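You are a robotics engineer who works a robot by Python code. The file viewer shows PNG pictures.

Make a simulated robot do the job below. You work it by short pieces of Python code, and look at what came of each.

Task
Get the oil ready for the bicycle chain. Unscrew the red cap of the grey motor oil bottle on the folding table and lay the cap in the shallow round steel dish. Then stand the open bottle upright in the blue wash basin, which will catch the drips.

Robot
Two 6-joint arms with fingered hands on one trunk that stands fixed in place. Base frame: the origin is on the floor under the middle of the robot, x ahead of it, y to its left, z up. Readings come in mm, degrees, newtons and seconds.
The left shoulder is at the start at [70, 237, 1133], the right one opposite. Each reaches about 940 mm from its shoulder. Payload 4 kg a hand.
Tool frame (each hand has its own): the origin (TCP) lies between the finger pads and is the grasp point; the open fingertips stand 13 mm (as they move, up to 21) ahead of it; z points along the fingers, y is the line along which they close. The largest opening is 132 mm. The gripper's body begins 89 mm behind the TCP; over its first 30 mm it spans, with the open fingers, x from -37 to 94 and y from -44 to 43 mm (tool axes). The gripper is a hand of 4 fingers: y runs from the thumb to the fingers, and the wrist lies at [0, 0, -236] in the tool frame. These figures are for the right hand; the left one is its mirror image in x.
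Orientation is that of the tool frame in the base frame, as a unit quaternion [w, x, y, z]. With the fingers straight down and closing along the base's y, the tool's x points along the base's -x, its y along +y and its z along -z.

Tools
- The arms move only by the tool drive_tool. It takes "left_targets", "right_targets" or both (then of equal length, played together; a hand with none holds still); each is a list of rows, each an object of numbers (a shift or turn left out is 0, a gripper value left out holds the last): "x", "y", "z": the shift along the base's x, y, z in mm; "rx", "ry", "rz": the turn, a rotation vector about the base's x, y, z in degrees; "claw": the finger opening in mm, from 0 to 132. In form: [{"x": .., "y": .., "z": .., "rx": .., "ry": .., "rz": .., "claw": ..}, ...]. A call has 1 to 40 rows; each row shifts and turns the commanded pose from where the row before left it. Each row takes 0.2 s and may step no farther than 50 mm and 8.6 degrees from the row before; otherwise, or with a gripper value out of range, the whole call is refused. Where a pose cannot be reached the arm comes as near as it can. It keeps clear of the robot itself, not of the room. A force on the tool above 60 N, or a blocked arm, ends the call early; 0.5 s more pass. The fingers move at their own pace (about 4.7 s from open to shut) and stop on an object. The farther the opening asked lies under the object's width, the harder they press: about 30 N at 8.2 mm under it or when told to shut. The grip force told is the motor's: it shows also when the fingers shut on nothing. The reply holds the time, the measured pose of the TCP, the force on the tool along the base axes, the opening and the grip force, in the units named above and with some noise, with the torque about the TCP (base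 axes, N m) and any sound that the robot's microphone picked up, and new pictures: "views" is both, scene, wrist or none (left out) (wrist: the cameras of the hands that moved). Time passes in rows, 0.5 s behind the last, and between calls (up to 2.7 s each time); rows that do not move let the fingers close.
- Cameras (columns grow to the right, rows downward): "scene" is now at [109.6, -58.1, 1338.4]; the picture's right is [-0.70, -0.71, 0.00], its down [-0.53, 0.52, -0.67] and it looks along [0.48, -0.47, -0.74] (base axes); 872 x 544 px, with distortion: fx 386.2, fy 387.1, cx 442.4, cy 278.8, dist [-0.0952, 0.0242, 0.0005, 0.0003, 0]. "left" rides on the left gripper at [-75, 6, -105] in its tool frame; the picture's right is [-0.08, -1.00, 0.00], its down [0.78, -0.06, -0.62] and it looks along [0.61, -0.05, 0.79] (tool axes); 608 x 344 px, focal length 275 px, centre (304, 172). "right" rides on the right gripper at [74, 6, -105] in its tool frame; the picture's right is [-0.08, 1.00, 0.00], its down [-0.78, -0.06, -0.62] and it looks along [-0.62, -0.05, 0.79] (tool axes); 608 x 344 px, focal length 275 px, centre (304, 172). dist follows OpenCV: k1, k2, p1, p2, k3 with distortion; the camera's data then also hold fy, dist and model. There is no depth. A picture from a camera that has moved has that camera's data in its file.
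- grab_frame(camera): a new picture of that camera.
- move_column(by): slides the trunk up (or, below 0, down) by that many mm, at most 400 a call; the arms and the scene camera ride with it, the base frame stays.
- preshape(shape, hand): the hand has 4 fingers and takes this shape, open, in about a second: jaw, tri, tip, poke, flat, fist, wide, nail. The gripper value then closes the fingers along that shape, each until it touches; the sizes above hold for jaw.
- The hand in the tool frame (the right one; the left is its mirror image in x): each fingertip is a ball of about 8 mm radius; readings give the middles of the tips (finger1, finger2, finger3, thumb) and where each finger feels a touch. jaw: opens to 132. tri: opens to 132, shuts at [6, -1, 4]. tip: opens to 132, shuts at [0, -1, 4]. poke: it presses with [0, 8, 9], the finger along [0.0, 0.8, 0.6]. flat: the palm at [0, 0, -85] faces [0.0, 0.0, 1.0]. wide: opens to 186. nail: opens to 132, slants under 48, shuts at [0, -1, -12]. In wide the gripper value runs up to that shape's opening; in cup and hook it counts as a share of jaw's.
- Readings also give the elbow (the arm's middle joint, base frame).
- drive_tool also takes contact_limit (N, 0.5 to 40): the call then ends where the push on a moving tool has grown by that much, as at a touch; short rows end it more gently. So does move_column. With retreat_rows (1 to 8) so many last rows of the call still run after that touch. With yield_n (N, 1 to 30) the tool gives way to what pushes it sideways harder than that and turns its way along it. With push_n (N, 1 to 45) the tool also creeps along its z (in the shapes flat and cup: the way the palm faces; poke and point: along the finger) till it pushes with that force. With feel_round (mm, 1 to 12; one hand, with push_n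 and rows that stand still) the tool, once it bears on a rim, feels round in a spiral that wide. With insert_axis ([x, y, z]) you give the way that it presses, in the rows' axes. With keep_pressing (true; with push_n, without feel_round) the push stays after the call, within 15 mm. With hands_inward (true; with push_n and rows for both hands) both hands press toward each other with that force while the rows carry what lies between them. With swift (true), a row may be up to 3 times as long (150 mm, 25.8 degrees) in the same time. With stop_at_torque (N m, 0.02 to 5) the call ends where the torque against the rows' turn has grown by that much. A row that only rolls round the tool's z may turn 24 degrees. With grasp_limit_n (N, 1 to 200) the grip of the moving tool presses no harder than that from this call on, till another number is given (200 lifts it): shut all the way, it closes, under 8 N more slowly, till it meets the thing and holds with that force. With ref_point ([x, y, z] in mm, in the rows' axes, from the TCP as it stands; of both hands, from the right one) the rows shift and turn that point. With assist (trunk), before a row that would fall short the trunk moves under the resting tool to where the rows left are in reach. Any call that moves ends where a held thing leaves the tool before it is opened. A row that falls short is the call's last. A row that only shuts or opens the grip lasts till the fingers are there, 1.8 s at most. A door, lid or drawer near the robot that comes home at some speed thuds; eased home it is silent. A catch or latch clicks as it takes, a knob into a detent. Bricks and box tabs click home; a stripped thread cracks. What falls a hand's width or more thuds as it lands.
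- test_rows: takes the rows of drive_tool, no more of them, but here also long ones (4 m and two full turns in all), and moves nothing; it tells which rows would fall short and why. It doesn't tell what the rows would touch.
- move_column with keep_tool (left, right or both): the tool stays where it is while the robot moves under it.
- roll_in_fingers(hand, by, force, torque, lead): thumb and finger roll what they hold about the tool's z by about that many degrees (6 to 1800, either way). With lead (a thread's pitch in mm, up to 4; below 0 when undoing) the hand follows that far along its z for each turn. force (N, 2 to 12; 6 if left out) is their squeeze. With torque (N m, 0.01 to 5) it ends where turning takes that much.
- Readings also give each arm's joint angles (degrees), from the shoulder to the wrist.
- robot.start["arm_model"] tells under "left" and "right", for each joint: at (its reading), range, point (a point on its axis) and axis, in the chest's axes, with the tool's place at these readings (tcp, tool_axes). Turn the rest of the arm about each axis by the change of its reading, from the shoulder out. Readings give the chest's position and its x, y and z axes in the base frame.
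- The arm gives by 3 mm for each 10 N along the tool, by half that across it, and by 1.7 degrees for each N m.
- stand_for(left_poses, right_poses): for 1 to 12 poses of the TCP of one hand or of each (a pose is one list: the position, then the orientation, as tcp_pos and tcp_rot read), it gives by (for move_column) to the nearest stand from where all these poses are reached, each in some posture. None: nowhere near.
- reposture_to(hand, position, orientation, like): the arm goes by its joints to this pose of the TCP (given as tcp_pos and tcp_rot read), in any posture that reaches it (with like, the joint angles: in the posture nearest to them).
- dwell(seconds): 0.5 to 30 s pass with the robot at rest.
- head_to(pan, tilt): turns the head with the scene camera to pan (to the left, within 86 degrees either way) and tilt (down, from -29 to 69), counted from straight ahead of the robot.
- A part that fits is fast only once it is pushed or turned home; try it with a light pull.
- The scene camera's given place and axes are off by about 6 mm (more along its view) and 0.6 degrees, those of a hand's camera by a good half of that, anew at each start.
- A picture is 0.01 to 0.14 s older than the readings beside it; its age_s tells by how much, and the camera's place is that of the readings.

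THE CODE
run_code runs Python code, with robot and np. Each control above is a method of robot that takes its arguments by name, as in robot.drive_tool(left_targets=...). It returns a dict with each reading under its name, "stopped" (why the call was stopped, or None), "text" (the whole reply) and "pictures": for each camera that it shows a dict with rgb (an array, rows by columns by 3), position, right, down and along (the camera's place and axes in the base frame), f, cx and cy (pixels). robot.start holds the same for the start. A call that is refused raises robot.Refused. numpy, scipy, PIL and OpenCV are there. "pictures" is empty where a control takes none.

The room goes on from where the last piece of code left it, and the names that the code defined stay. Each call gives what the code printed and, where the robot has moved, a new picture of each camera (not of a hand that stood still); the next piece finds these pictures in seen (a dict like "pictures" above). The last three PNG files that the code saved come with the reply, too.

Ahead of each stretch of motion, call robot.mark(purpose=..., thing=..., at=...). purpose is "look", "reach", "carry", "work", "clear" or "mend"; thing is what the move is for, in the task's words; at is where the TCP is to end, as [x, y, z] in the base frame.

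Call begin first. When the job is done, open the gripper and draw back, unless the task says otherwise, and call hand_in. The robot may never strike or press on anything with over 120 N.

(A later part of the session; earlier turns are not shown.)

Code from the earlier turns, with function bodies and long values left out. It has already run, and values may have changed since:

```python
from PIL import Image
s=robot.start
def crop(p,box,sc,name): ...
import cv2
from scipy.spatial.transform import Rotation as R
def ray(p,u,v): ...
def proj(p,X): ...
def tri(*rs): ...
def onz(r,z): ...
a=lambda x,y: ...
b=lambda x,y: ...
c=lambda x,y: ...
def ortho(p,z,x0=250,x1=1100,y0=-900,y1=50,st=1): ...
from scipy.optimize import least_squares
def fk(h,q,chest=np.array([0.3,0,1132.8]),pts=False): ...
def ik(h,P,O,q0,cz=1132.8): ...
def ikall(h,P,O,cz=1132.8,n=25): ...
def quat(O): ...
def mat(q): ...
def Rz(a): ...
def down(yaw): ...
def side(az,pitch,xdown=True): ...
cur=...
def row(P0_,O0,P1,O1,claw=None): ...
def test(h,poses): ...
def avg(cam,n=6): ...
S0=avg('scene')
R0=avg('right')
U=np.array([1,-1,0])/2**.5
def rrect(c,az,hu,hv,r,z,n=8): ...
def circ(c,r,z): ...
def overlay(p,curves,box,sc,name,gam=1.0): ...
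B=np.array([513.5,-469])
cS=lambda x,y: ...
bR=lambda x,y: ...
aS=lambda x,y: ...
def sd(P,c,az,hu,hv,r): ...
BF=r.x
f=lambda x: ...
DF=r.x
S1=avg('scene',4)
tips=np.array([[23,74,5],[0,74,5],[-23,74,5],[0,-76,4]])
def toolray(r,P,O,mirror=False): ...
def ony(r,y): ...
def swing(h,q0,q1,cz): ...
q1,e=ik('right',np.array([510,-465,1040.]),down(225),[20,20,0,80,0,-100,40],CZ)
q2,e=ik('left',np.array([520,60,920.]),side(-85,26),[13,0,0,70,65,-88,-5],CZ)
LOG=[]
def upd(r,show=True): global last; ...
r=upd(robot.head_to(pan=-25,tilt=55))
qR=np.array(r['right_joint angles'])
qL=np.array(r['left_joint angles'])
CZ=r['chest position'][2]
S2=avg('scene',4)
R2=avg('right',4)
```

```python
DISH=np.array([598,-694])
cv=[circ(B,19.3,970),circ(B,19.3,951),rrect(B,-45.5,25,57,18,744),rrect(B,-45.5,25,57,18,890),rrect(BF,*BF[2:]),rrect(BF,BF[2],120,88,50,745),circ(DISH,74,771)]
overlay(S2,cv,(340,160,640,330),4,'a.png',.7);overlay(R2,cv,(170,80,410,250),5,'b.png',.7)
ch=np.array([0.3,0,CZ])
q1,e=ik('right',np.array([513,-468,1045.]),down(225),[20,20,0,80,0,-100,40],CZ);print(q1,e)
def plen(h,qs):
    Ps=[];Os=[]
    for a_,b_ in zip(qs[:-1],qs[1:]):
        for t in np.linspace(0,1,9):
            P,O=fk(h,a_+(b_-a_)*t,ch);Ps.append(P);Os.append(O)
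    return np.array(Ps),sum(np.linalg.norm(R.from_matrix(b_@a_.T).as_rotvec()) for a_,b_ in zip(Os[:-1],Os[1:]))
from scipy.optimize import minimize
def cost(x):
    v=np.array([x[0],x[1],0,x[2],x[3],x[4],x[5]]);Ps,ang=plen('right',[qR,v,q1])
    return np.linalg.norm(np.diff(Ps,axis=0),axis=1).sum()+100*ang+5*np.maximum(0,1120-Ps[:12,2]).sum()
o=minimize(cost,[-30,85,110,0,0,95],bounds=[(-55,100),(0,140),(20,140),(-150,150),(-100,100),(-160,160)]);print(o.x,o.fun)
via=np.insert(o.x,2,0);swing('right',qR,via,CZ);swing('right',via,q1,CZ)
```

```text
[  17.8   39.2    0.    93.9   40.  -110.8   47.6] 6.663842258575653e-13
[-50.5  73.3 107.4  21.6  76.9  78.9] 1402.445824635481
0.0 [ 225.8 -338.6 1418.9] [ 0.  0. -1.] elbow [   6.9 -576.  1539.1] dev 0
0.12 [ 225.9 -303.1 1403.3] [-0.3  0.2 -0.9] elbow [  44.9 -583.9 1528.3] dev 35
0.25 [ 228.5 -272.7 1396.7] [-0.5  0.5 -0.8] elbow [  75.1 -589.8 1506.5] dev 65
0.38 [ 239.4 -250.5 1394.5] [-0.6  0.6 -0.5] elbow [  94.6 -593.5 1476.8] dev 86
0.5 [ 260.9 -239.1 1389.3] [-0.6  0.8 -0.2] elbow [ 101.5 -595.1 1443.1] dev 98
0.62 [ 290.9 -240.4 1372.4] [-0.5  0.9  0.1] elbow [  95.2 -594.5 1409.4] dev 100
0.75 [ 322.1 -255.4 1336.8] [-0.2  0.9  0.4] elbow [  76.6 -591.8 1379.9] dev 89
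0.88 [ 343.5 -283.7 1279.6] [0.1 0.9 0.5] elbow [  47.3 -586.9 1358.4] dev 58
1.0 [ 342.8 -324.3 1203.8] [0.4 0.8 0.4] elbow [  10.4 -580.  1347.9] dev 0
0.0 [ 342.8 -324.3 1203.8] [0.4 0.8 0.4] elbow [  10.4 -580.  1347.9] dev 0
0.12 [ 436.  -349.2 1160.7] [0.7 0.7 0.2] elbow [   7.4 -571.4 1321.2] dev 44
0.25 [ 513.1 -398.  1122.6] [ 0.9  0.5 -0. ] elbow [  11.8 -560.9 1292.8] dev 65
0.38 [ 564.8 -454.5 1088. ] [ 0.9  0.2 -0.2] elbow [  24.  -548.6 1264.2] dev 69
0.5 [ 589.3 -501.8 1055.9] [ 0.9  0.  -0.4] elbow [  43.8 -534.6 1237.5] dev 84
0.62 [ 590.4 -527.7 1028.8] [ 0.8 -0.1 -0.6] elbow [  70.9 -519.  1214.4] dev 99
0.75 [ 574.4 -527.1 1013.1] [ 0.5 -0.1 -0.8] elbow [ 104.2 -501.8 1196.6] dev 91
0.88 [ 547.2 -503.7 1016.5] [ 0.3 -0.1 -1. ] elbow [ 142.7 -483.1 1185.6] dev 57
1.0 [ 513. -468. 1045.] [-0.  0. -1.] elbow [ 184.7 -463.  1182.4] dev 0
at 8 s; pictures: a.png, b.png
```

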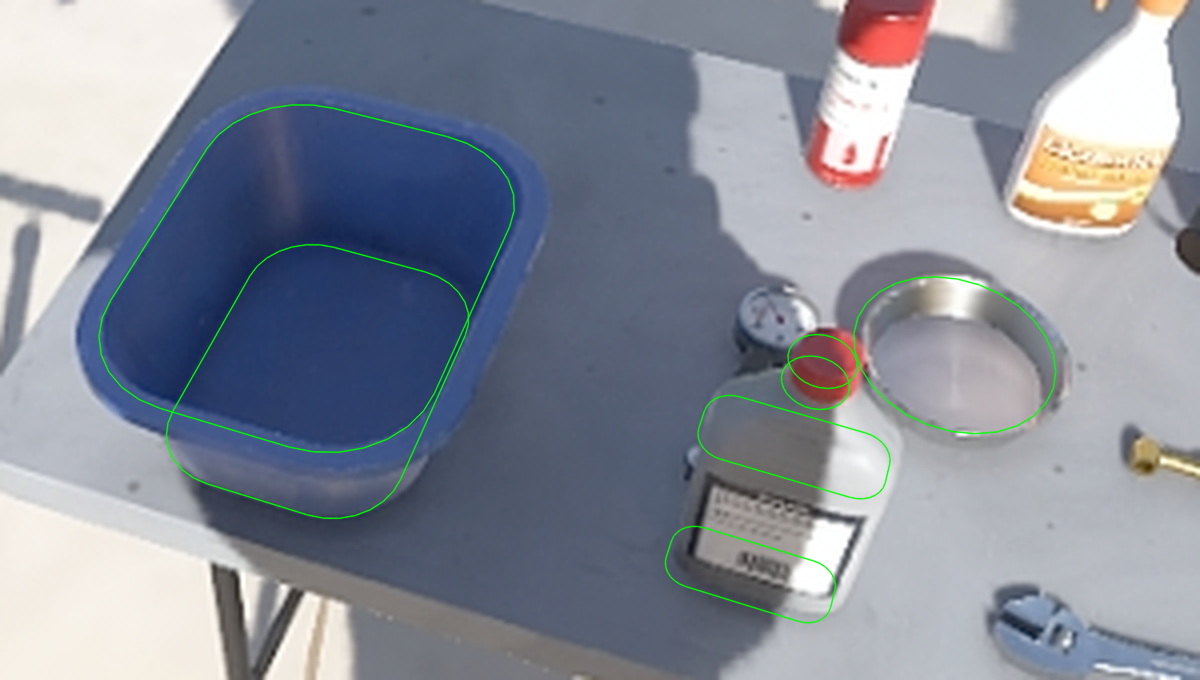

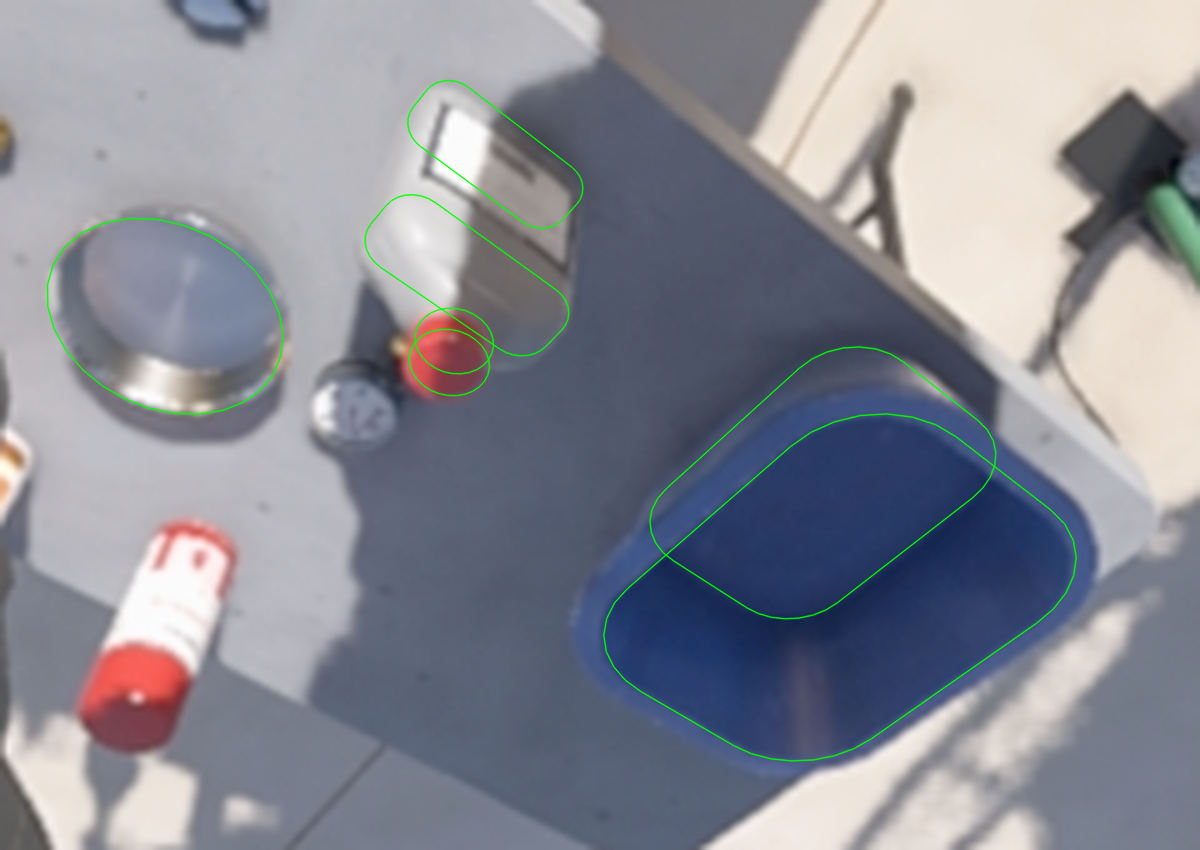

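```python
B=np.array([517,-472.])
q1,e=ik('right',np.array([517,-472,1045.]),down(225),[20,20,0,80,0,-100,40],CZ);print(q1,e)
for via in ([-30,80,0,110,10,-5,90],[-20,80,0,110,10,-20,85],[-15,70,0,115,15,-20,85],[-25,85,0,120,0,15,95]):
    via=np.array(via,float);print(via);swing('right',qR,via,CZ);swing('right',via,q1,CZ)
```

```text
[  18.6   39.     0.    92.6   39.6 -110.6   46.8] 3.785993510743523e-13
[-30.  80.   0. 110.  10.  -5.  90.]
0.0 [ 225.8 -338.6 1418.9] [ 0.  0. -1.] elbow [   6.9 -576.  1539.1] dev 0
0.12 [ 256.6 -275.8 1413.7] [-0.1  0.3 -0.9] elbow [  37.8 -582.6 1531.1] dev 69
0.25 [ 294.9 -224.4 1422.9] [-0.1  0.6 -0.8] elbow [  64.1 -587.8 1515.8] dev 132
0.38 [ 348.8 -194.5 1435.4] [-0.   0.9 -0.5] elbow [  84.2 -591.6 1494.6] dev 185
0.5 [ 418.4 -193.  1434.9] [ 0.1  1.  -0.3] elbow [  96.9 -594.1 1469.3] dev 222
0.62 [ 493.8 -222.1 1405.5] [ 0.4  0.9 -0.1] elbow [ 101.4 -595.1 1441.8] dev 235
0.75 [ 556.9 -278.8 1338. ] [ 0.6  0.8 -0.1] elbow [  97.4 -594.7 1414.4] dev 207
0.88 [ 585.9 -355.8 1234. ] [ 0.8  0.5 -0.2] elbow [  85.4 -592.9 1389.1] dev 129
1.0 [ 562.  -442.4 1107.4] [ 0.9  0.3 -0.5] elbow [  65.9 -589.7 1367.9] dev 0
0.0 [ 562.  -442.4 1107.4] [ 0.9  0.3 -0.5] elbow [  65.9 -589.7 1367.9] dev 0
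0.12 [ 583.2 -505.5 1110.5] [ 0.9  0.  -0.5] elbow [  60.6 -582.7 1339.3] dev 66
0.25 [ 587.7 -557.  1105.4] [ 0.8 -0.2 -0.5] elbow [  61.7 -573.  1309.8] dev 114
0.38 [ 580.6 -591.  1091.8] [ 0.7 -0.3 -0.6] elbow [  69.3 -560.5 1280.7] dev 140
0.5 [ 567.6 -603.7 1072.7] [ 0.6 -0.4 -0.7] elbow [  83.  -545.5 1253.4] dev 144
0.62 [ 553.  -594.5 1053. ] [ 0.5 -0.4 -0.8] elbow [ 102.6 -528.  1228.9] dev 128
0.75 [ 539.6 -565.9 1038.6] [ 0.3 -0.3 -0.9] elbow [ 127.3 -508.2 1208.5] dev 97
0.88 [ 527.8 -522.8 1034.8] [ 0.2 -0.1 -1. ] elbow [ 156.3 -486.2 1193.1] dev 53
1.0 [ 517. -472. 1045.] [-0.  0. -1.] elbow [ 188.4 -462.3 1183.5] dev 0
[-20.  80.   0. 110.  10. -20.  85.]
0.0 [ 225.8 -338.6 1418.9] [ 0.  0. -1.] elbow [   6.9 -576.  1539.1] dev 0
0.12 [ 262.  -270.2 1419.7] [-0.   0.4 -0.9] elbow [  35.8 -582.6 1530.4] dev 77
0.25 [ 306.5 -216.  1439.4] [-0.   0.7 -0.7] elbow [  60.7 -587.8 1515.5] dev 148
0.38 [ 367.6 -188.6 1465.1] [ 0.1  0.9 -0.5] elbow [  80.4 -591.6 1495.4] dev 208
0.5 [ 445.2 -195.8 1478.2] [ 0.3  0.9 -0.2] elbow [  94.  -594.1 1471.5] dev 250
0.62 [ 528.6 -238.6 1460.6] [ 0.5  0.9 -0. ] elbow [ 100.7 -595.1 1445.2] dev 261
0.75 [ 598.6 -311.5 1401.3] [ 0.8  0.6 -0. ] elbow [ 100.2 -594.7 1418.2] dev 227
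0.88 [ 632.5 -403.5 1301.6] [ 0.9  0.3 -0.2] elbow [  92.6 -592.9 1392. ] dev 139
1.0 [ 612.  -500.  1175.7] [ 0.9  0.  -0.4] elbow [  78.1 -589.7 1368.3] dev 0
0.0 [ 612.  -500.  1175.7] [ 0.9  0.  -0.4] elbow [  78.1 -589.7 1368.3] dev 0
0.12 [ 613.7 -552.9 1170.2] [ 0.9 -0.2 -0.4] elbow [  75.7 -582.7 1339. ] dev 53
0.25 [ 605.1 -592.1 1154.6] [ 0.8 -0.3 -0.5] elbow [  78.5 -573.  1309.8] dev 95
0.38 [ 590.3 -613.9 1130.9] [ 0.7 -0.4 -0.6] elbow [  86.3 -560.5 1281.6] dev 121
0.5 [ 573.3 -616.4 1103.1] [ 0.6 -0.4 -0.7] elbow [  99.  -545.5 1255.2] dev 129
0.62 [ 556.7 -600.2 1076.1] [ 0.4 -0.4 -0.8] elbow [ 116.2 -528.  1231.5] dev 119
0.75 [ 541.9 -567.6 1054.9] [ 0.3 -0.3 -0.9] elbow [ 137.3 -508.2 1211.2] dev 91
0.88 [ 528.9 -523.1 1043.7] [ 0.1 -0.1 -1. ] elbow [ 161.6 -486.2 1195. ] dev 50
1.0 [ 517. -472. 1045.] [-0.  0. -1.] elbow [ 188.4 -462.3 1183.5] dev 0
[-15.  70.   0. 115.  15. -20.  85.]
0.0 [ 225.8 -338.6 1418.9] [ 0.  0. -1.] elbow [   6.9 -576.  1539.1] dev 0
0.12 [ 257.8 -264.7 1419.2] [-0.   0.4 -0.9] elbow [  39.6 -584.6 1524.1] dev 80
0.25 [ 295.1 -204.9 1442.9] [-0.1  0.7 -0.7] elbow [  67.1 -590.6 1502.1] dev 151
0.38 [ 348.9 -172.8 1476.6] [ 0.   0.9 -0.4] elbow [  87.9 -594.1 1474.4] dev 210
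0.5 [ 421.8 -175.8 1499.6] [ 0.2  1.  -0.1] elbow [ 101.1 -595.1 1442.5] dev 251
0.62 [ 505.2 -213.8 1490.5] [0.5 0.9 0.1] elbow [ 105.8 -593.5 1408.2] dev 261
0.75 [ 580.2 -279.1 1434.8] [0.7 0.7 0.1] elbow [ 101.8 -589.3 1373.6] dev 227
0.88 [ 623.2 -358.3 1331.4] [ 0.9  0.4 -0. ] elbow [  89.2 -582.6 1340.6] dev 139
1.0 [ 613.8 -435.6 1193.8] [ 0.9  0.1 -0.3] elbow [  68.5 -573.5 1310.9] dev 0
0.0 [ 613.8 -435.6 1193.8] [ 0.9  0.1 -0.3] elbow [  68.5 -573.5 1310.9] dev 0
0.12 [ 621.4 -486.5 1177.3] [ 0.9 -0.1 -0.4] elbow [  73.5 -564.4 1289.1] dev 50
0.25 [ 618.5 -526.2 1155. ] [ 0.9 -0.2 -0.5] elbow [  81.9 -553.9 1268.1] dev 86
0.38 [ 608.  -551.5 1128.7] [ 0.7 -0.3 -0.6] elbow [  93.4 -541.9 1248.4] dev 106
0.5 [ 592.6 -561.2 1101.2] [ 0.6 -0.3 -0.7] elbow [ 107.8 -528.5 1230.4] dev 110
0.62 [ 574.5 -555.7 1076. ] [ 0.5 -0.3 -0.8] elbow [ 124.9 -513.7 1214.6] dev 99
0.75 [ 555.3 -536.7 1056.5] [ 0.3 -0.2 -0.9] elbow [ 144.2 -497.8 1201.3] dev 74
0.88 [ 536.  -507.4 1045.5] [ 0.2 -0.1 -1. ] elbow [ 165.6 -480.6 1190.8] dev 40
1.0 [ 517. -472. 1045.] [-0.  0. -1.] elbow [ 188.4 -462.3 1183.5] dev 0
[-25.  85.   0. 120.   0.  15.  95.]
0.0 [ 225.8 -338.6 1418.9] [ 0.  0. -1.] elbow [   6.9 -576.  1539.1] dev 0
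0.12 [ 248.2 -285.9 1407.7] [-0.1  0.3 -1. ] elbow [  34.5 -581.6 1533.7] dev 49
0.25 [ 273.2 -238.7 1406.2] [-0.1  0.5 -0.8] elbow [  58.7 -586.2 1522.3] dev 93
0.38 [ 306.8 -202.7 1409.6] [-0.2  0.7 -0.6] elbow [  78.4 -589.8 1505.9] dev 129
0.5 [ 351.5 -182.4 1409.5] [-0.1  0.9 -0.4] elbow [  92.5 -592.5 1485.7] dev 151
0.62 [ 405.2 -180.5 1396.5] [ 0.1  1.  -0.3] elbow [ 100.4 -594.3 1463.1] dev 155
0.75 [ 460.6 -198.1 1362.2] [ 0.3  0.9 -0.2] elbow [ 101.8 -595.1 1439.5] dev 133
0.88 [ 506.6 -233.7 1302.4] [ 0.5  0.9 -0.2] elbow [  96.6 -594.9 1416.6] dev 83
1.0 [ 530.3 -284.1 1218.3] [ 0.7  0.7 -0.2] elbow [  85.1 -593.8 1395.9] dev 0
0.0 [ 530.3 -284.1 1218.3] [ 0.7  0.7 -0.2] elbow [  85.1 -593.8 1395.9] dev 0
0.12 [ 592.7 -364.8 1225.8] [ 0.9  0.4 -0.2] elbow [  77.1 -588.8 1364. ] dev 89
0.25 [ 625.9 -448.3 1220.9] [ 1.   0.1 -0.3] elbow [  75.5 -580.3 1331.1] dev 152
0.38 [ 633.3 -519.9 1199.4] [ 0.9 -0.1 -0.3] elbow [  80.5 -568.4 1298.6] dev 184
0.5 [ 622.  -567.3 1163.2] [ 0.8 -0.3 -0.5] elbow [  91.8 -553.2 1267.7] dev 184
0.62 [ 599.6 -583.6 1119.7] [ 0.6 -0.4 -0.7] elbow [ 109.1 -534.7 1239.7] dev 158
0.75 [ 572.6 -568.3 1079.1] [ 0.4 -0.3 -0.8] elbow [ 131.5 -513.3 1215.7] dev 116
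0.88 [ 544.6 -527.6 1051.8] [ 0.2 -0.2 -1. ] elbow [ 158.3 -489.  1196.7] dev 62
1.0 [ 517. -472. 1045.] [-0.  0. -1.] elbow [ 188.4 -462.3 1183.5] dev 0
at 8 s; pictures: none, as the robot has not moved
```

```python
via=np.array([-29,80,0,116,8,14,90.])
Pv,Ov=fk('right',via,ch);print(Pv)
robot.mark(purpose='reach',thing='red cap of the grey motor oil bottle',at=[517,-472,972])
try:
    r=upd(robot.reposture_to(hand='right',position=Pv.tolist(),orientation=quat(Ov),like=via.tolist()),False)
    print(r['time'],r['stopped'],r['right_joint angles'],r['right_tcp_pos'])
    qv=np.array(r['right_joint angles'])
    assert np.abs(qv-via).max()<25
    r=upd(robot.reposture_to(hand='right',position=[517,-472,1050],orientation=quat(down(225)),like=q1.tolist()))
except robot.Refused as e: print('refused',e)
```

```text
[ 533.  -322.1 1172.8]
11.9 None [-29.0, 80.0, 0.0, 115.9, 8.1, 14.1, 89.7] [532.7, -322.7, 1172.7]
time: 16.3
left_tcp_pos: [435.1, 368.3, 1288.0]
left_tcp_rot: [0.001, 0.0, 1.0, 0.001]
left_wrist_force: [0.0, 0.4, -0.3]
left_wrist_torque: [0.02, -0.02, -0.01]
left_width: 131.8
left_finger_force: 0.1
left_shape: jaw
left_fingertips: [[-23.0, 73.8, 4.5], [-0.2, 73.9, 4.1], [23.2, 74.2, 5.3], [0.4, -76.0, 3.8]]
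left_joint angles: [-11.7, 140.2, 0.0, 121.2, 130.7, -55.7, 113.7]
left_elbow: [157.7, 465.9, 1699.3]
right_tcp_pos: [516.5, -472.3, 1050.3]
right_tcp_rot: [0.0, 0.923, 0.384, -0.002]
right_wrist_force: [0.3, -1.3, -0.7]
right_wrist_torque: [0.01, 0.02, -0.02]
right_width: 131.8
right_finger_force: 0.2
right_shape: jaw
right_fingertips: [[23.8, 73.6, 5.1], [0.1, 74.0, 5.9], [-22.8, 74.8, 5.1], [0.2, -74.5, 3.7]]
right_joint angles: [19.0, 39.1, 0.0, 93.0, 39.6, -111.5, 46.9]
right_elbow: [190.1, -463.8, 1181.7]
trunk travel left (down, up): [-920.0, 20.0]
chest position: [1.4, 0.5, 1437.0]
chest axes: [[1.0, 0.0001, -0.0002], [-0.0001, 1.0, 0.0], [0.0002, 0.0, 1.0]]
head pan, tilt: [-25.1, 55.0]
at 16 s; pictures: scene, right
```

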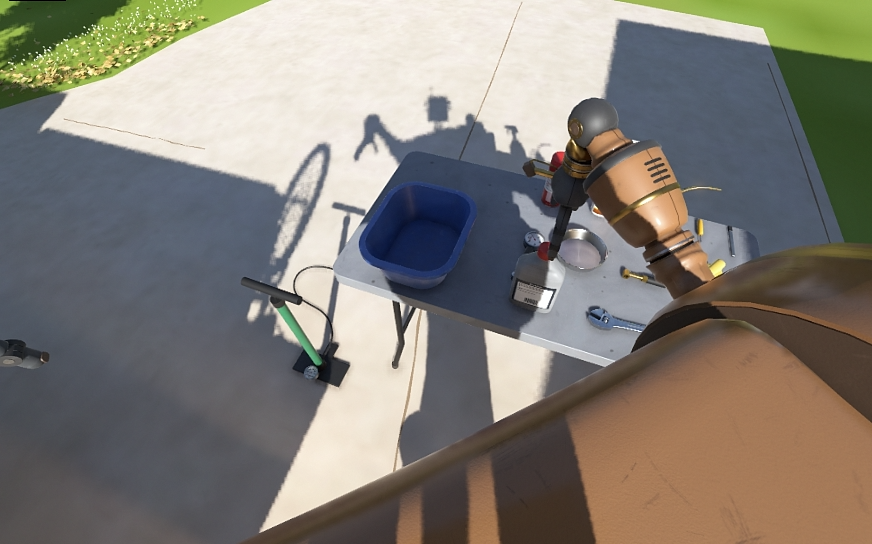

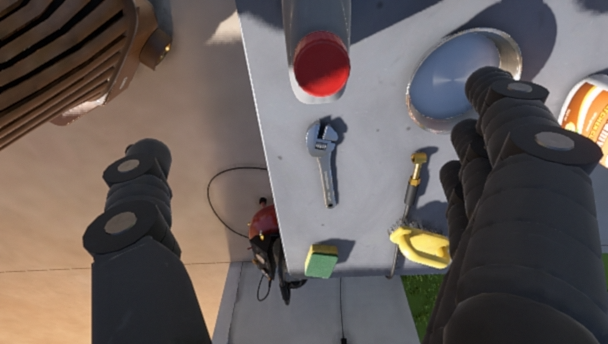

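```python
R3=avg('right',4);S3=avg('scene',3)
cv=[circ(B,19.3,970),circ(B,19.3,951),rrect(B,-45.5,25,57,18,744),rrect(B,-45.5,25,57,18,890),circ(DISH,74,771)]
overlay(R3,cv,(260,0,390,120),8,'a.png',.7);overlay(R3,cv,(220,0,560,220),3,'b.png',.7);
def redcontour(p,near,rad):
    im=p['rgb'].astype(np.float32);m=im[...,0]-(im[...,1]+im[...,2])/2
    m=m/(im.sum(2)/3+20)
    sc=4;M=cv2.resize(m,None,fx=sc,fy=sc,interpolation=cv2.INTER_CUBIC)
    u,v=(np.array(near)+.5)*sc
    yy,xx=np.mgrid[:M.shape[0],:M.shape[1]];d=np.hypot(xx-u,yy-v)
    th=np.median(M[d<rad*sc*.35])*.4
    cs,_=cv2.findContours(((M>th)&(d<rad*sc)).astype(np.uint8),cv2.RETR_EXTERNAL,cv2.CHAIN_APPROX_NONE)
    c_=max(cs,key=cv2.contourArea)[:,0];return (c_+.5)/sc-.5
dirs=np.array([[np.cos(t),np.sin(t)] for t in np.linspace(0,2*np.pi,16,endpoint=False)])
def capfit(views,x0):
    obs=[]
    for p in views:
        X=np.array([x0[0],x0[1],x0[2]-9]);uv=proj(p,X)[0];rad=36*p['f']/((X-p['position'])@p['along'])
        obs.append((redcontour(p,uv,rad)@dirs.T).max(0))
    def f(x):
        C=np.r_[circ(x,x[3]-1,x[2]),circ(x,x[3],x[2]-1.5),circ(x,x[3],x[2]-x[4])]
        return np.concatenate([(proj(p,C)@dirs.T).max(0)-o for p,o in zip(views,obs)])
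    r=least_squares(f,x0);return r.x,np.std(r.fun)
for vs in ([R0,R3],[R0,R2,R3],[S0,R3],[S2,R3],[S0,S2,R0,R2,R3]): print(capfit(vs,[517,-472,970,19.3,19]))
```

```text
(array([ 530.9, -474.2,  959.2,   19.3,   22. ]), np.float64(1.551102624115351))
(array([ 530.4, -474.9,  957.4,   19.6,   21.5]), np.float64(1.6605425511247416))
(array([ 532.8, -472.1,  976.6,   16.9,   40.4]), np.float64(3.533328223898159))
(array([ 528.7, -477.2,  948.6,   20.9,   14.9]), np.float64(3.209362792319428))
(array([ 530.2, -475.4,  964. ,   19. ,   28.5]), np.float64(3.445436535769107))
at 16 s; pictures: a.png, b.png
```

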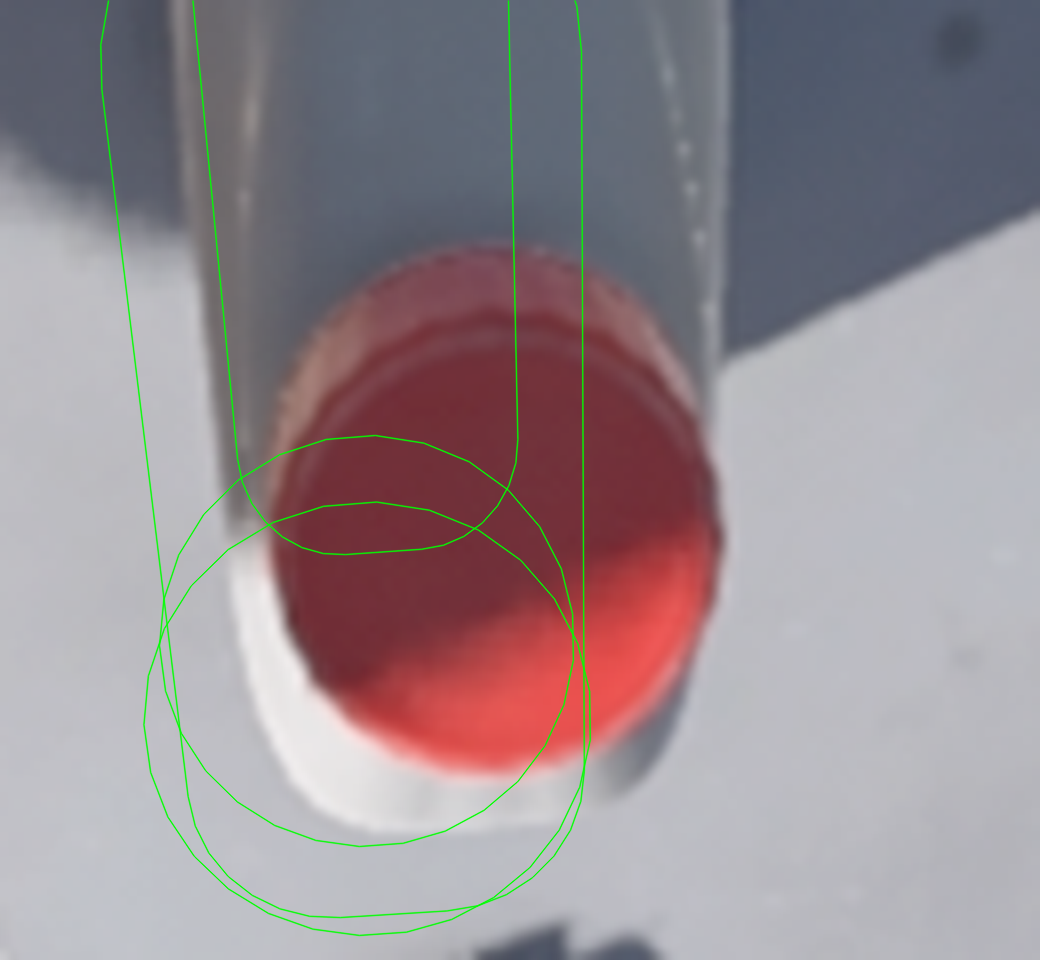

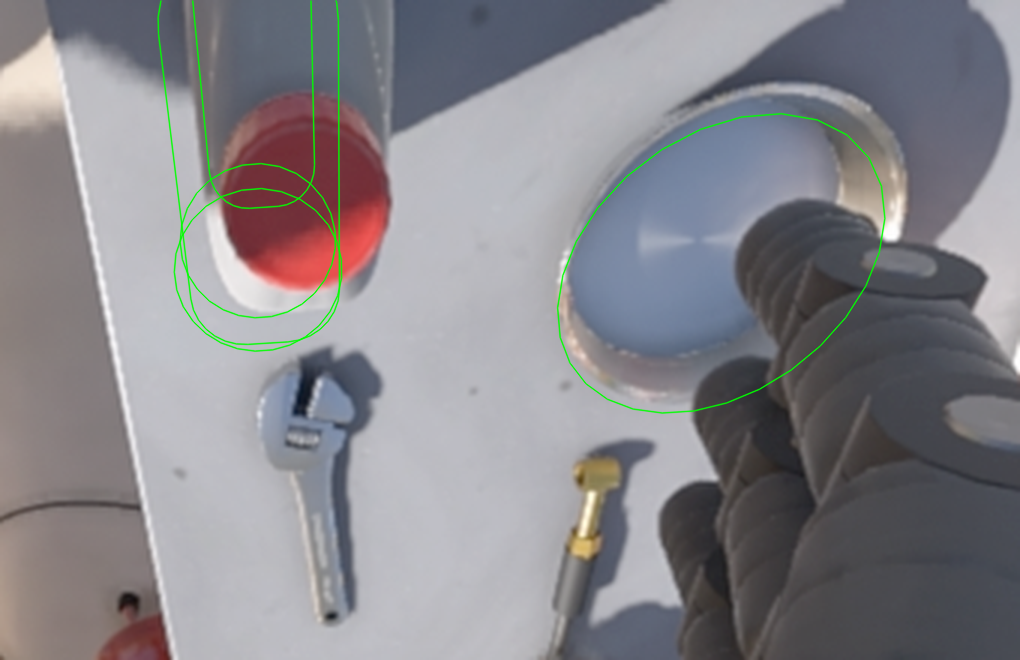

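```python
views=dict(S0=S0,S1=S1,S2=S2,R0=R0,R2=R2,R3=R3)
def px(x0,y0,sc): return lambda x,y:np.array([x0+x/sc-.5,y0+y/sc-.5])
s0c=px(190,150,6);s0a=px(390,50,4);s0b=px(400,150,7);s1=px(620,270,4);s2=px(340,160,4);r0=px(150,140,4);r2=px(170,80,5);r3=px(220,0,3)
seed={'A':('S0',s0c(310,868)),'B':('S0',s0c(1078,91)),'C':('S0',s0c(648,50)),'D':('R3',r3(180,472)),'E':('R3',r3(566,386)),'F':('R3',r3(473,390)),'G':('S2',s2(806,216)),'H':('S2',s2(670,170)),'I':('S2',s2(1082,367))}
def dark(p,uv,rad=5):
    g=np.log(p['rgb'].astype(np.float32).mean(2)+5);d=cv2.GaussianBlur(cv2.medianBlur(p['rgb'],9).astype(np.float32).mean(2),(0,0),.5)
    d=cv2.GaussianBlur(np.log(d+5)-g,(0,0),1.0)
    u,v=np.round(uv).astype(int)
    if not(rad+2<u<g.shape[1]-rad-2 and rad+2<v<g.shape[0]-rad-2):return None,0
    w=d[v-rad:v+rad+1,u-rad:u+rad+1];j,i=np.unravel_index(w.argmax(),w.shape);u+=i-rad;v+=j-rad
    du=(d[v,u-1]-d[v,u+1])/2/(d[v,u-1]+d[v,u+1]-2*d[v,u]);dv=(d[v-1,u]-d[v+1,u])/2/(d[v-1,u]+d[v+1,u]-2*d[v,u])
    return np.array([u+du,v+dv]),d[v,u]
cand={};sheet=np.zeros((len(views)*120,len(seed)*120,3),np.uint8)
for i,(k,(vn,uv)) in enumerate(seed.items()):
    X=onz(ray(views[vn],*uv),737)
    for j,(n,p) in enumerate(views.items()):
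        q,sc=dark(p,proj(p,X)[0],9 if n=='S1' else 5)
        if q is None: continue
        cand[k,n]=q
        t=cv2.resize(cv2.getRectSubPix(p['rgb'],(24,24),(float(q[0]),float(q[1]))),(120,120),interpolation=cv2.INTER_CUBIC)
        t=np.clip((t-np.median(t,axis=(0,1)))*3+128,0,255).astype(np.uint8)
        cv2.circle(t,(60,60),18,(0,255,0),1);cv2.putText(t,k+n,(2,12),0,.45,(255,255,0),1);sheet[j*120:j*120+120,i*120:i*120+120]=t
Image.fromarray(sheet).save('a.png')
```

```text
at 16 s; pictures: a.png
```

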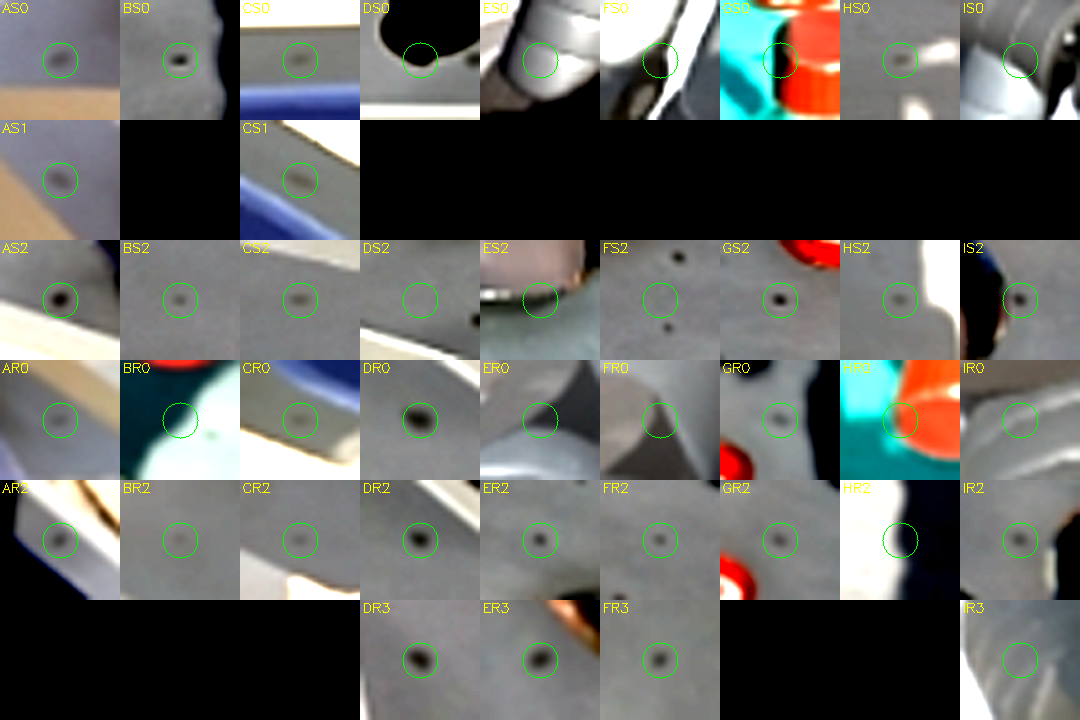

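```python
good=['AS0','AS1','AS2','AR0','AR2','BS0','BS2','CS0','CS1','CS2','CR0','CR2','DR0','DR2','DR3','ER2','ER3','FR2','FR3','GS2','GR0','GR2','HS0','HS2','IS2','IR2']
obs=[(g[0],g[1:],cand[g[0],g[1:]]) for g in good]
for k,n,uv in [('B','R0',r0(367,577)),('D','S0',s0a(683,973)),('E','S2',s2(1059,468)),('F','S2',s2(1050,525)),('G','S0',s0b(248,207)),('D','S2',cand['D','S2']+[11.5,4])]:
    obs.append((k,n,dark(views[n],uv,1)[0] if (k,n)!=('G','S0') else uv))
obs+=[('w','S0',s0a(876,838)),('w','R3',r3(330,617)),('w','R0',dark(R0,[77,77],2)[0])]
bb=px(140,130,4)
obs+=[('p','S0',s0a(322,862)),('p','R0',bb(405,137)),('q','S0',s0a(142,743)),('q','R0',bb(532,333)),('r','S0',s0a(325,743)),('r','R0',bb(376,245)),('r','S2',s2(857,523)),('q','S2',s2(712,484)),('r','R2',r2(433,169)),('p','R2',r2(449,105))]
PL0,OL0=np.array(s['left_tcp_pos']),mat(s['left_tcp_rot']);PR0,OR0=np.array(s['right_tcp_pos']),mat(s['right_tcp_rot'])
known=[('S1',X,px(240,170,5)(*u)) for X,u in zip(tips@OL0.T+PL0,[(186,793),(243,745),(295,701),(657,907)])]+[('S0',X,px(480,0,3)(*u)) for X,u in zip(tips@OR0.T+PR0,[(220,845),(150,800),(85,760),(418,582)])]
def corr(p,e):
    A=np.c_[p['right'],p['down'],p['along']];q=dict(p);q['position']=p['position']+A@e[:3]
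    A=A@R.from_rotvec(np.radians(e[3:6])).as_matrix();q['right'],q['down'],q['along']=A.T;return q
names=sorted({o[0] for o in obs})
X0=np.array([tri(*[ray(views[n],*uv) for k,n,uv in obs if k==nm])[0] for nm in names])
def capobs(p,c):
    X=np.array(c,float);uv=proj(p,X)[0];rad=36*p['f']/((X-p['position'])@p['along']);return (redcontour(p,uv,rad)@dirs.T).max(0)
capo={'R3':capobs(R3,[530,-475,950]),'R0':capobs(R0,[513,-469,961]),'R2':capobs(R2,[519,-473,959]),'S2':capobs(S2,[519,-473,959])}
def capmodel(x): return np.r_[circ(x,x[3]-1,x[2]),circ(x,x[3],x[2]-1.5),circ(x,x[3],x[2]-x[4])]
capo['S0']=(proj(S0,np.r_[circ([513.5,-469],19.3,970),circ([513.5,-469],19.3,951)])@dirs.T).max(0)
def fBA(x):
    eS,eR,zt,cp,X=x[:6],x[6:12],x[12],x[13:18],x[18:].reshape(-1,3)
    vs={n:corr(p,eS if n[0]=='S' else eR) for n,p in views.items()}
    res=[eS/[5,5,9,.5,.5,.5],eR/[3,3,5,.3,.3,.3]]
    for k,n,uv in obs: res.append((proj(vs[n],X[names.index(k)])[0]-uv)/.6)
    res.append(np.array([X[i,2]-zt for i,k in enumerate(names) if k.isupper()])/.3)
    for n,P,uv in known: res.append((proj(vs[n],P)[0]-uv)/2.5)
    for n,o in capo.items(): res.append(((proj(vs[n],capmodel(cp))@dirs.T).max(0)-o)/1.5)
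    return np.concatenate(res)
sol=least_squares(fBA,np.r_[np.zeros(12),738,530,-475,960,19.3,20,X0.ravel()])
sg=np.sqrt(np.diag(np.linalg.inv(sol.jac.T@sol.jac)))
np.set_printoptions(precision=2)
print(sol.x[:18],sg[:18],sol.cost*2,len(sol.fun)-len(sol.x));print(sol.fun.round(1))
```

```text
[  -2.7    -2.4     8.41    0.24   -0.37    0.16   -2.39    3.61    3.66   -0.31    0.17    0.03  740.37  528.29 -474.42  966.19   19.37   21.58] [1.2  1.25 1.38 0.1  0.09 0.08 1.04 1.2  1.55 0.1  0.11 0.12 1.88 0.81 0.69 1.78 0.35 1.69] 28.78926487491788 150
[-0.5 -0.5  0.9  0.5 -0.7  0.3 -0.8  1.2  0.7 -1.   0.6  0.1 -0.2  0.3  0.   0.  -0.1 -0.1 -0.6 -0.1  0.2  0.2  0.   0.  -0.1  0.1 -0.  -0.2  0.2
  0.5 -0.1 -0.   0.1  0.5  0.4  0.1 -0.4 -0.   0.3 -0.4 -0.1 -0.5 -0.1 -0.2 -0.1 -0.2 -0.1 -0.2 -0.1 -0.1 -0.2  0.1  0.1  0.3  0.3 -0.   0.4 -0.
 -0.4 -0.1 -0.2 -0.2 -0.2 -0.3 -0.1  0.1  0.3 -0.2  0.2 -0.3 -0.  -0.3  0.5 -0.2 -0.2 -0.2  0.5  0.3 -0.3 -0.5 -0.2  0.5  0.3  0.4 -0.3  0.2 -0.2
  0.  -0.1  0.1  1.   0.1 -0.4  0.4 -1.3  0.8  0.1  0.2  0.1  0.7  0.4  0.3  0.1 -0.  -0.   0.   0.  -0.  -0.   0.   0.   0.5  0.2  0.3  0.3  0.3
  0.3  0.2 -0.4 -0.3 -0.  -0.3  0.  -0.3 -0.2 -0.7 -0.7  0.5  0.3 -0.2 -0.1 -0.  -0.1  0.3  0.8  0.1 -0.2 -0.3 -0.3 -0.  -0.1  0.   0.3 -0.6 -0.1
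  0.1 -0.2 -0.5 -0.4  0.   0.3  0.6 -0.   0.   0.3  0.6  0.3  0.1 -0.5  0.3  0.4  0.4  0.4  0.1 -0.6 -0.9 -1.1 -1.2 -0.8 -0.1 -0.   0.2 -0.1 -0.
  0.1 -0.3 -0.6 -0.2 -0.2 -0.5 -0.5 -0.4 -0.2 -0.1 -0.1  0.5  0.3  0.2 -0.3 -0.4 -0.2 -0.1  0.   0.1  0.1  0.1  0.1  0.1  0.  -0.   0.   0.1  0.3
  0.4  0.3  0.1  0. ]
at 16 s; pictures: none, as the robot has not moved
```

```python
np.set_printoptions(precision=1)
eS,eR=sol.x[:6],sol.x[6:12];CAP=sol.x[13:18];B=CAP[:2]
vs={n:corr(p,eS if n[0]=='S' else eR) for n,p in views.items()}
X=dict(zip(names,sol.x[18:].reshape(-1,3)));print({k:X[k] for k in 'pqr'},[(X[k][:2]-B)@U[:2] for k in 'pqr'])
inner=[ray(vs['S0'],*s0c(*p)) for p in [(150,545),(175,595),(250,620),(580,622),(700,603),(800,548),(858,470),(910,300),(950,180),(920,125),(820,100),(560,105),(470,120),(370,175),(290,280),(170,480)]]+[ray(vs['R0'],*r0(*p)) for p in [(1055,555),(1030,510),(930,445),(860,428),(770,452),(640,530),(560,590),(545,625),(600,670),(720,708),(830,690),(1020,600)]]+[ray(vs['S1'],*s1(*p)) for p in [(195,270),(220,230),(230,325),(440,520),(690,595),(900,485),(952,435),(450,143)]]
r=least_squares(lambda x:sd(np.array([onz(r,x[6]) for r in inner]),x[:2],*x[2:6]),BF);print(r.x,r.fun);BF=r.x
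dish=[ray(vs['S0'],*s0b(*p)) for p in [(600,209),(520,220),(450,262),(720,228),(785,270),(570,453),(680,460),(770,432)]]+[ray(vs['R0'],*r0(*p)) for p in [(95,215),(160,255),(198,320),(165,368),(105,380)]]+[ray(vs['R3'],*r3(*p)) for p in [(561,290),(600,190),(700,105),(790,85),(870,115),(905,190),(590,370),(660,400)]]
r=least_squares(lambda x:np.linalg.norm(np.array([onz(r,x[3])[:2] for r in dish])-x[:2],axis=1)-x[2],DF);print(r.x,r.fun);DF=r.x
cv=[circ(B,19.3,966),circ(B,19.3,946),rrect(B,-45,25,57,15,744),rrect(B,-45,25,57,15,888),rrect(BF,*BF[2:]),rrect(BF,BF[2],120,88,50,745),circ(DF,DF[2],DF[3])]
overlay(vs['R3'],cv,(220,0,560,220),3,'a.png',.7);overlay(vs['S0'],cv,(190,140,540,300),4,'b.png',.7);overlay(vs['S2'],cv,(340,160,640,330),4,'c.png',.7);
```

```text
{'p': array([ 477.4, -486.7,  770.8]), 'q': array([ 541.9, -424.4,  849.7]), 'r': array([ 478.8, -486.1,  850.8])} [np.float64(-27.278630754414845), np.float64(-25.759866035265812), np.float64(-26.688209262817704)]
[ 805.9 -275.3  -44.6  148.2  115.4   70.8  863.9] [ 0.5  0.9 -1.9 -1.9 -0.7 -0.5 -0.2 -0.7  0.7  0.6 -2.2 -2.   0.1 -1.2  0.8 -0.5 -1.6  0.6  3.9  5.4 -1.2  1.6 -2.8 -0.2  4.9  0.1 -1.8  1.4  1.9
 -0.4 -4.2 -1.   0.3  0.2 -0.7  1.9]
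[ 599.8 -685.8   73.6  779.7] [ 0.9  1.6 -0.9 -0.4 -4.5  1.1  1.4 -0.7  0.4 -2.2 -0.2  0.6 -0.2  0.2 -0.8 -0.2 -0.7 -0.6  2.   1.2  2.1]
at 16 s; pictures: a.png, b.png, c.png
```

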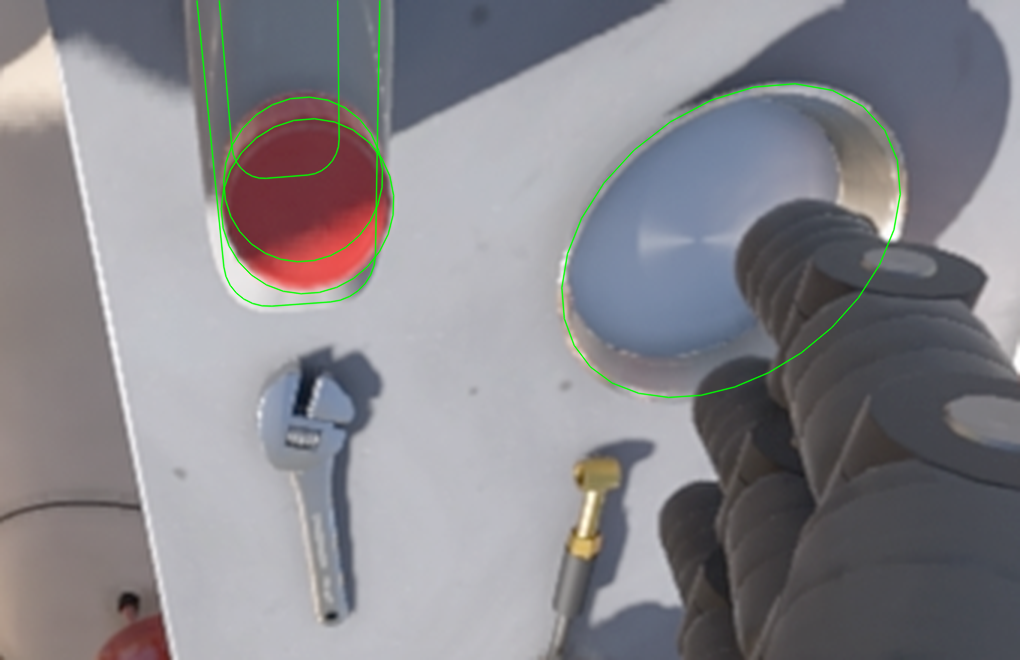

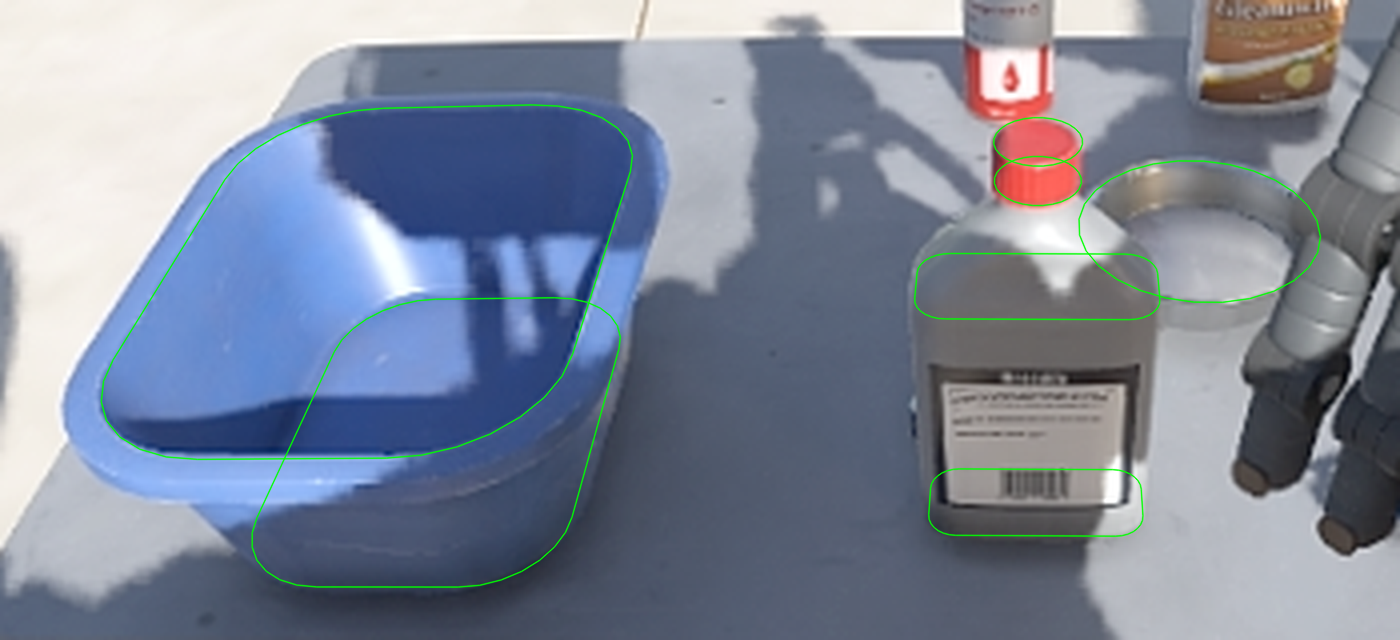

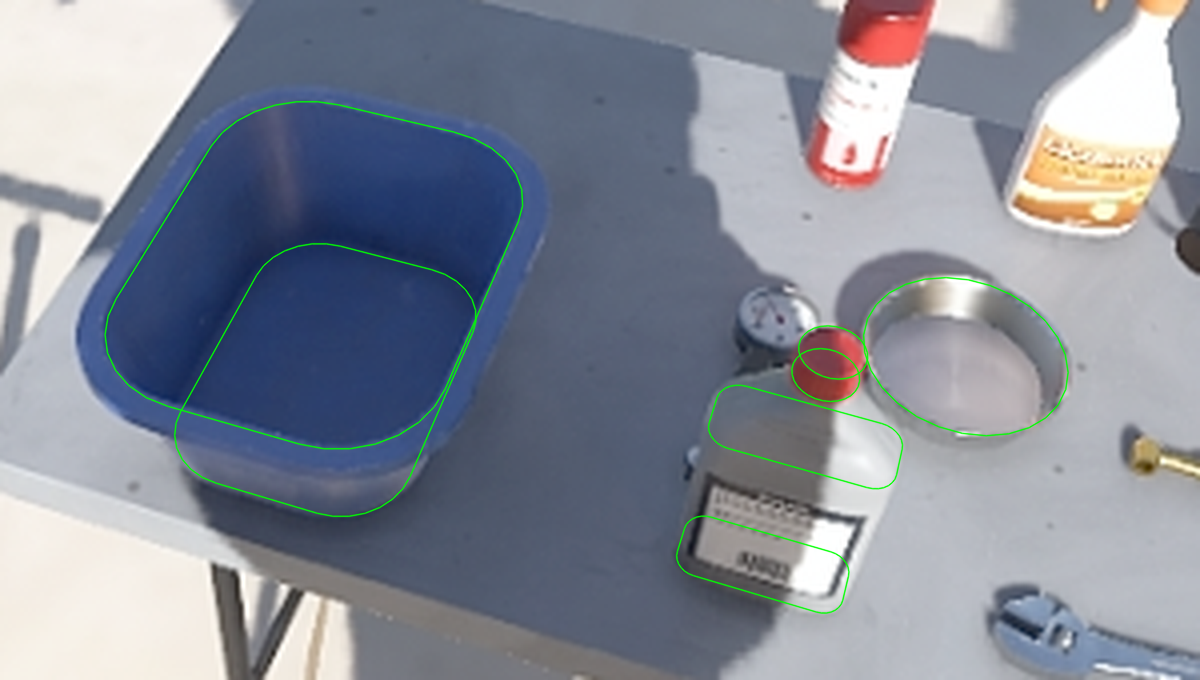

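```python
cmd={'right':(np.array([517,-472,1050.]),down(225)),'left':cur['left']}
def ease(t): return t*t*(3-2*t)
def interp(A,Bp,ts):
    rv=R.from_matrix(Bp[1]@A[1].T).as_rotvec()
    return [(A[0]+(np.array(Bp[0],float)-A[0])*t,R.from_rotvec(rv*t).as_matrix()@A[1]) for t in ts]
def line(h,P,O,n): return interp(cmd[h],(P,O),ease(np.arange(1,n+1)/n))
def mkrows(h,poses,claw=None):
    P,O=cmd[h];rows=[]
    for i,(p,o) in enumerate(poses):
        rows.append(row(P,O,p,o,claw[i] if isinstance(claw,(list,np.ndarray)) else claw));P,O=np.array(p,float),o
    return rows
def brief(r,hs=('left','right')):
    print('t',r['time'],'stopped',r['stopped'],{k:v for k,v in r.items() if not k.startswith(('left_','right_','chest','head','trunk')) and k not in('text','pictures','time','stopped')})
    for h in hs: print({k:v for k,v in r.items() if k.startswith(h+'_') and k not in(h+'_shape',h+'_elbow')})
def go(left=None,right=None,lc=None,rc=None,**kw):
    a={}
    if left:a['left_targets']=mkrows('left',left,lc)
    if right:a['right_targets']=mkrows('right',right,rc)
    r=upd(robot.drive_tool(**a,**kw),False)
    for h,ps in(('left',left),('right',right)):
        if ps: cmd[h]=cur[h] if r['stopped'] else (np.array(ps[-1][0],float),ps[-1][1])
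    brief(r);return r
r=go(right=line('right',[528.3,-474.4,970],down(225),13),rc=56)
```

```text
t 19.1 stopped None {"right joints allow a turn about the tool's z of": [130.0, -210.0]}
{'left_tcp_pos': [435.2, 368.3, 1288.0], 'left_tcp_rot': [0.001, 0.0, 1.0, 0.001], 'left_wrist_force': [0.9, -0.2, 0.3], 'left_wrist_torque': [0.03, -0.01, -0.01], 'left_width': 131.8, 'left_finger_force': 0.1, 'left_fingertips': [[-23.0, 73.8, 4.5], [-0.2, 73.9, 4.1], [23.2, 74.2, 5.3], [0.4, -76.0, 3.8]], 'left_joint angles': [-11.7, 140.2, 0.0, 121.2, 130.7, -55.7, 113.7]}
{'right_tcp_pos': [528.5, -474.3, 969.9], 'right_tcp_rot': [0.0, 0.923, 0.384, -0.002], 'right_wrist_force': [0.1, -0.7, -0.7], 'right_wrist_torque': [0.0, 0.06, 0.0], 'right_width': 55.3, 'right_finger_force': 0.1, 'right_fingertips': [[23.0, 35.2, 5.4], [0.2, 35.3, 4.5], [-23.6, 34.8, 4.9], [-0.6, -38.1, 3.6]], 'right_joint angles': [17.8, 33.3, 0.0, 83.0, 32.2, -102.0, 41.0]}
at 19 s; pictures: scene, right
```

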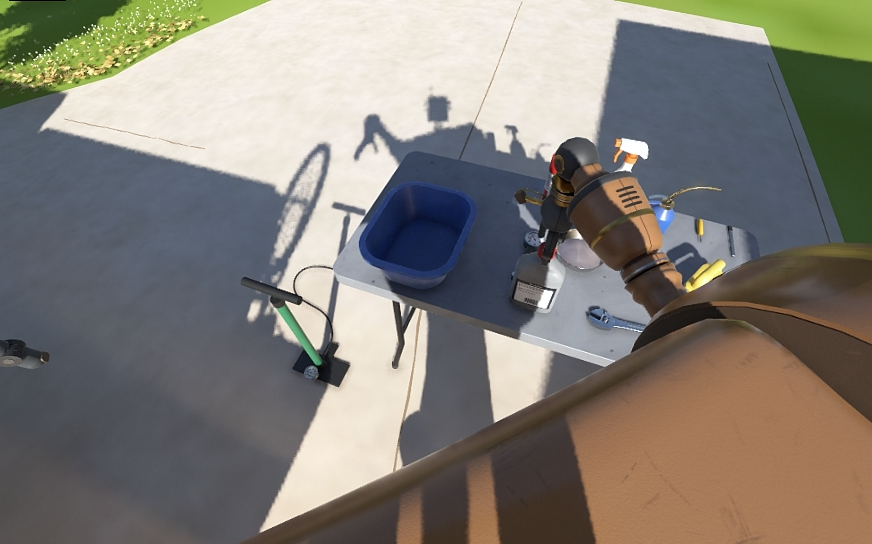

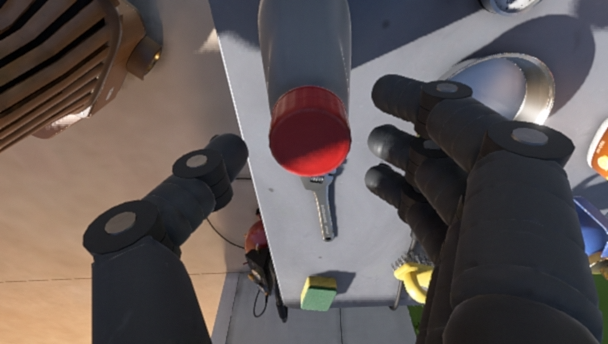

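```python
R4=avg('right',4);views['R4']=R4
capo['R4']=capobs(corr(R4,eR),[528.3,-474.4,957])
sol=least_squares(fBA,sol.x);sg=np.sqrt(np.diag(np.linalg.inv(sol.jac.T@sol.jac)));print(sol.x[:18],sg[:18],sol.cost*2)
eS,eR=sol.x[:6],sol.x[6:12];CAP=sol.x[13:18]
p=corr(R4,eR);P,O=cur['right']
def ball(p,c,r):
    d=c-p['position'];d/=np.linalg.norm(d);a_=np.cross(d,[1,0,0.]);a_/=np.linalg.norm(a_);b_=np.cross(d,a_)
    return np.array([c+r*(np.cos(t)*a_+np.sin(t)*b_) for t in np.linspace(0,6.284,25)])
cv=[circ(CAP,CAP[3],CAP[2]),circ(CAP,CAP[3],CAP[2]-CAP[4])]+[ball(p,P+O@np.array(t),8) for t in last['right_fingertips']]
overlay(p,cv,(180,40,460,230),4,'a.png',.6)
for nm,uv,x in [('f1 k1',(529,136),33),('f1 k2',(447,88),32),('th k1',(119,223),11),('th k2',(196,161),10)]:
    o,d=toolray(ray(p,*uv),P,O);print(nm,o+d*(x-o[0])/d[0])
```

```text
[  -2.8   -2.5    8.5    0.2   -0.4    0.2   -2.4    4.5    3.    -0.2    0.2    0.1  740.   528.8 -474.9  965.7   19.5   22.7] [1.2 1.2 1.4 0.1 0.1 0.1 1.  1.2 1.5 0.1 0.1 0.1 1.9 0.8 0.7 1.7 0.3 1.4] 45.84791783446141
f1 k1 [ 33.   52.6 -49.3]
f1 k2 [ 32.   47.5 -16.7]
th k1 [ 11.  -57.  -48.4]
th k2 [ 10.  -43.4 -16.9]
at 19 s; pictures: a.png
```

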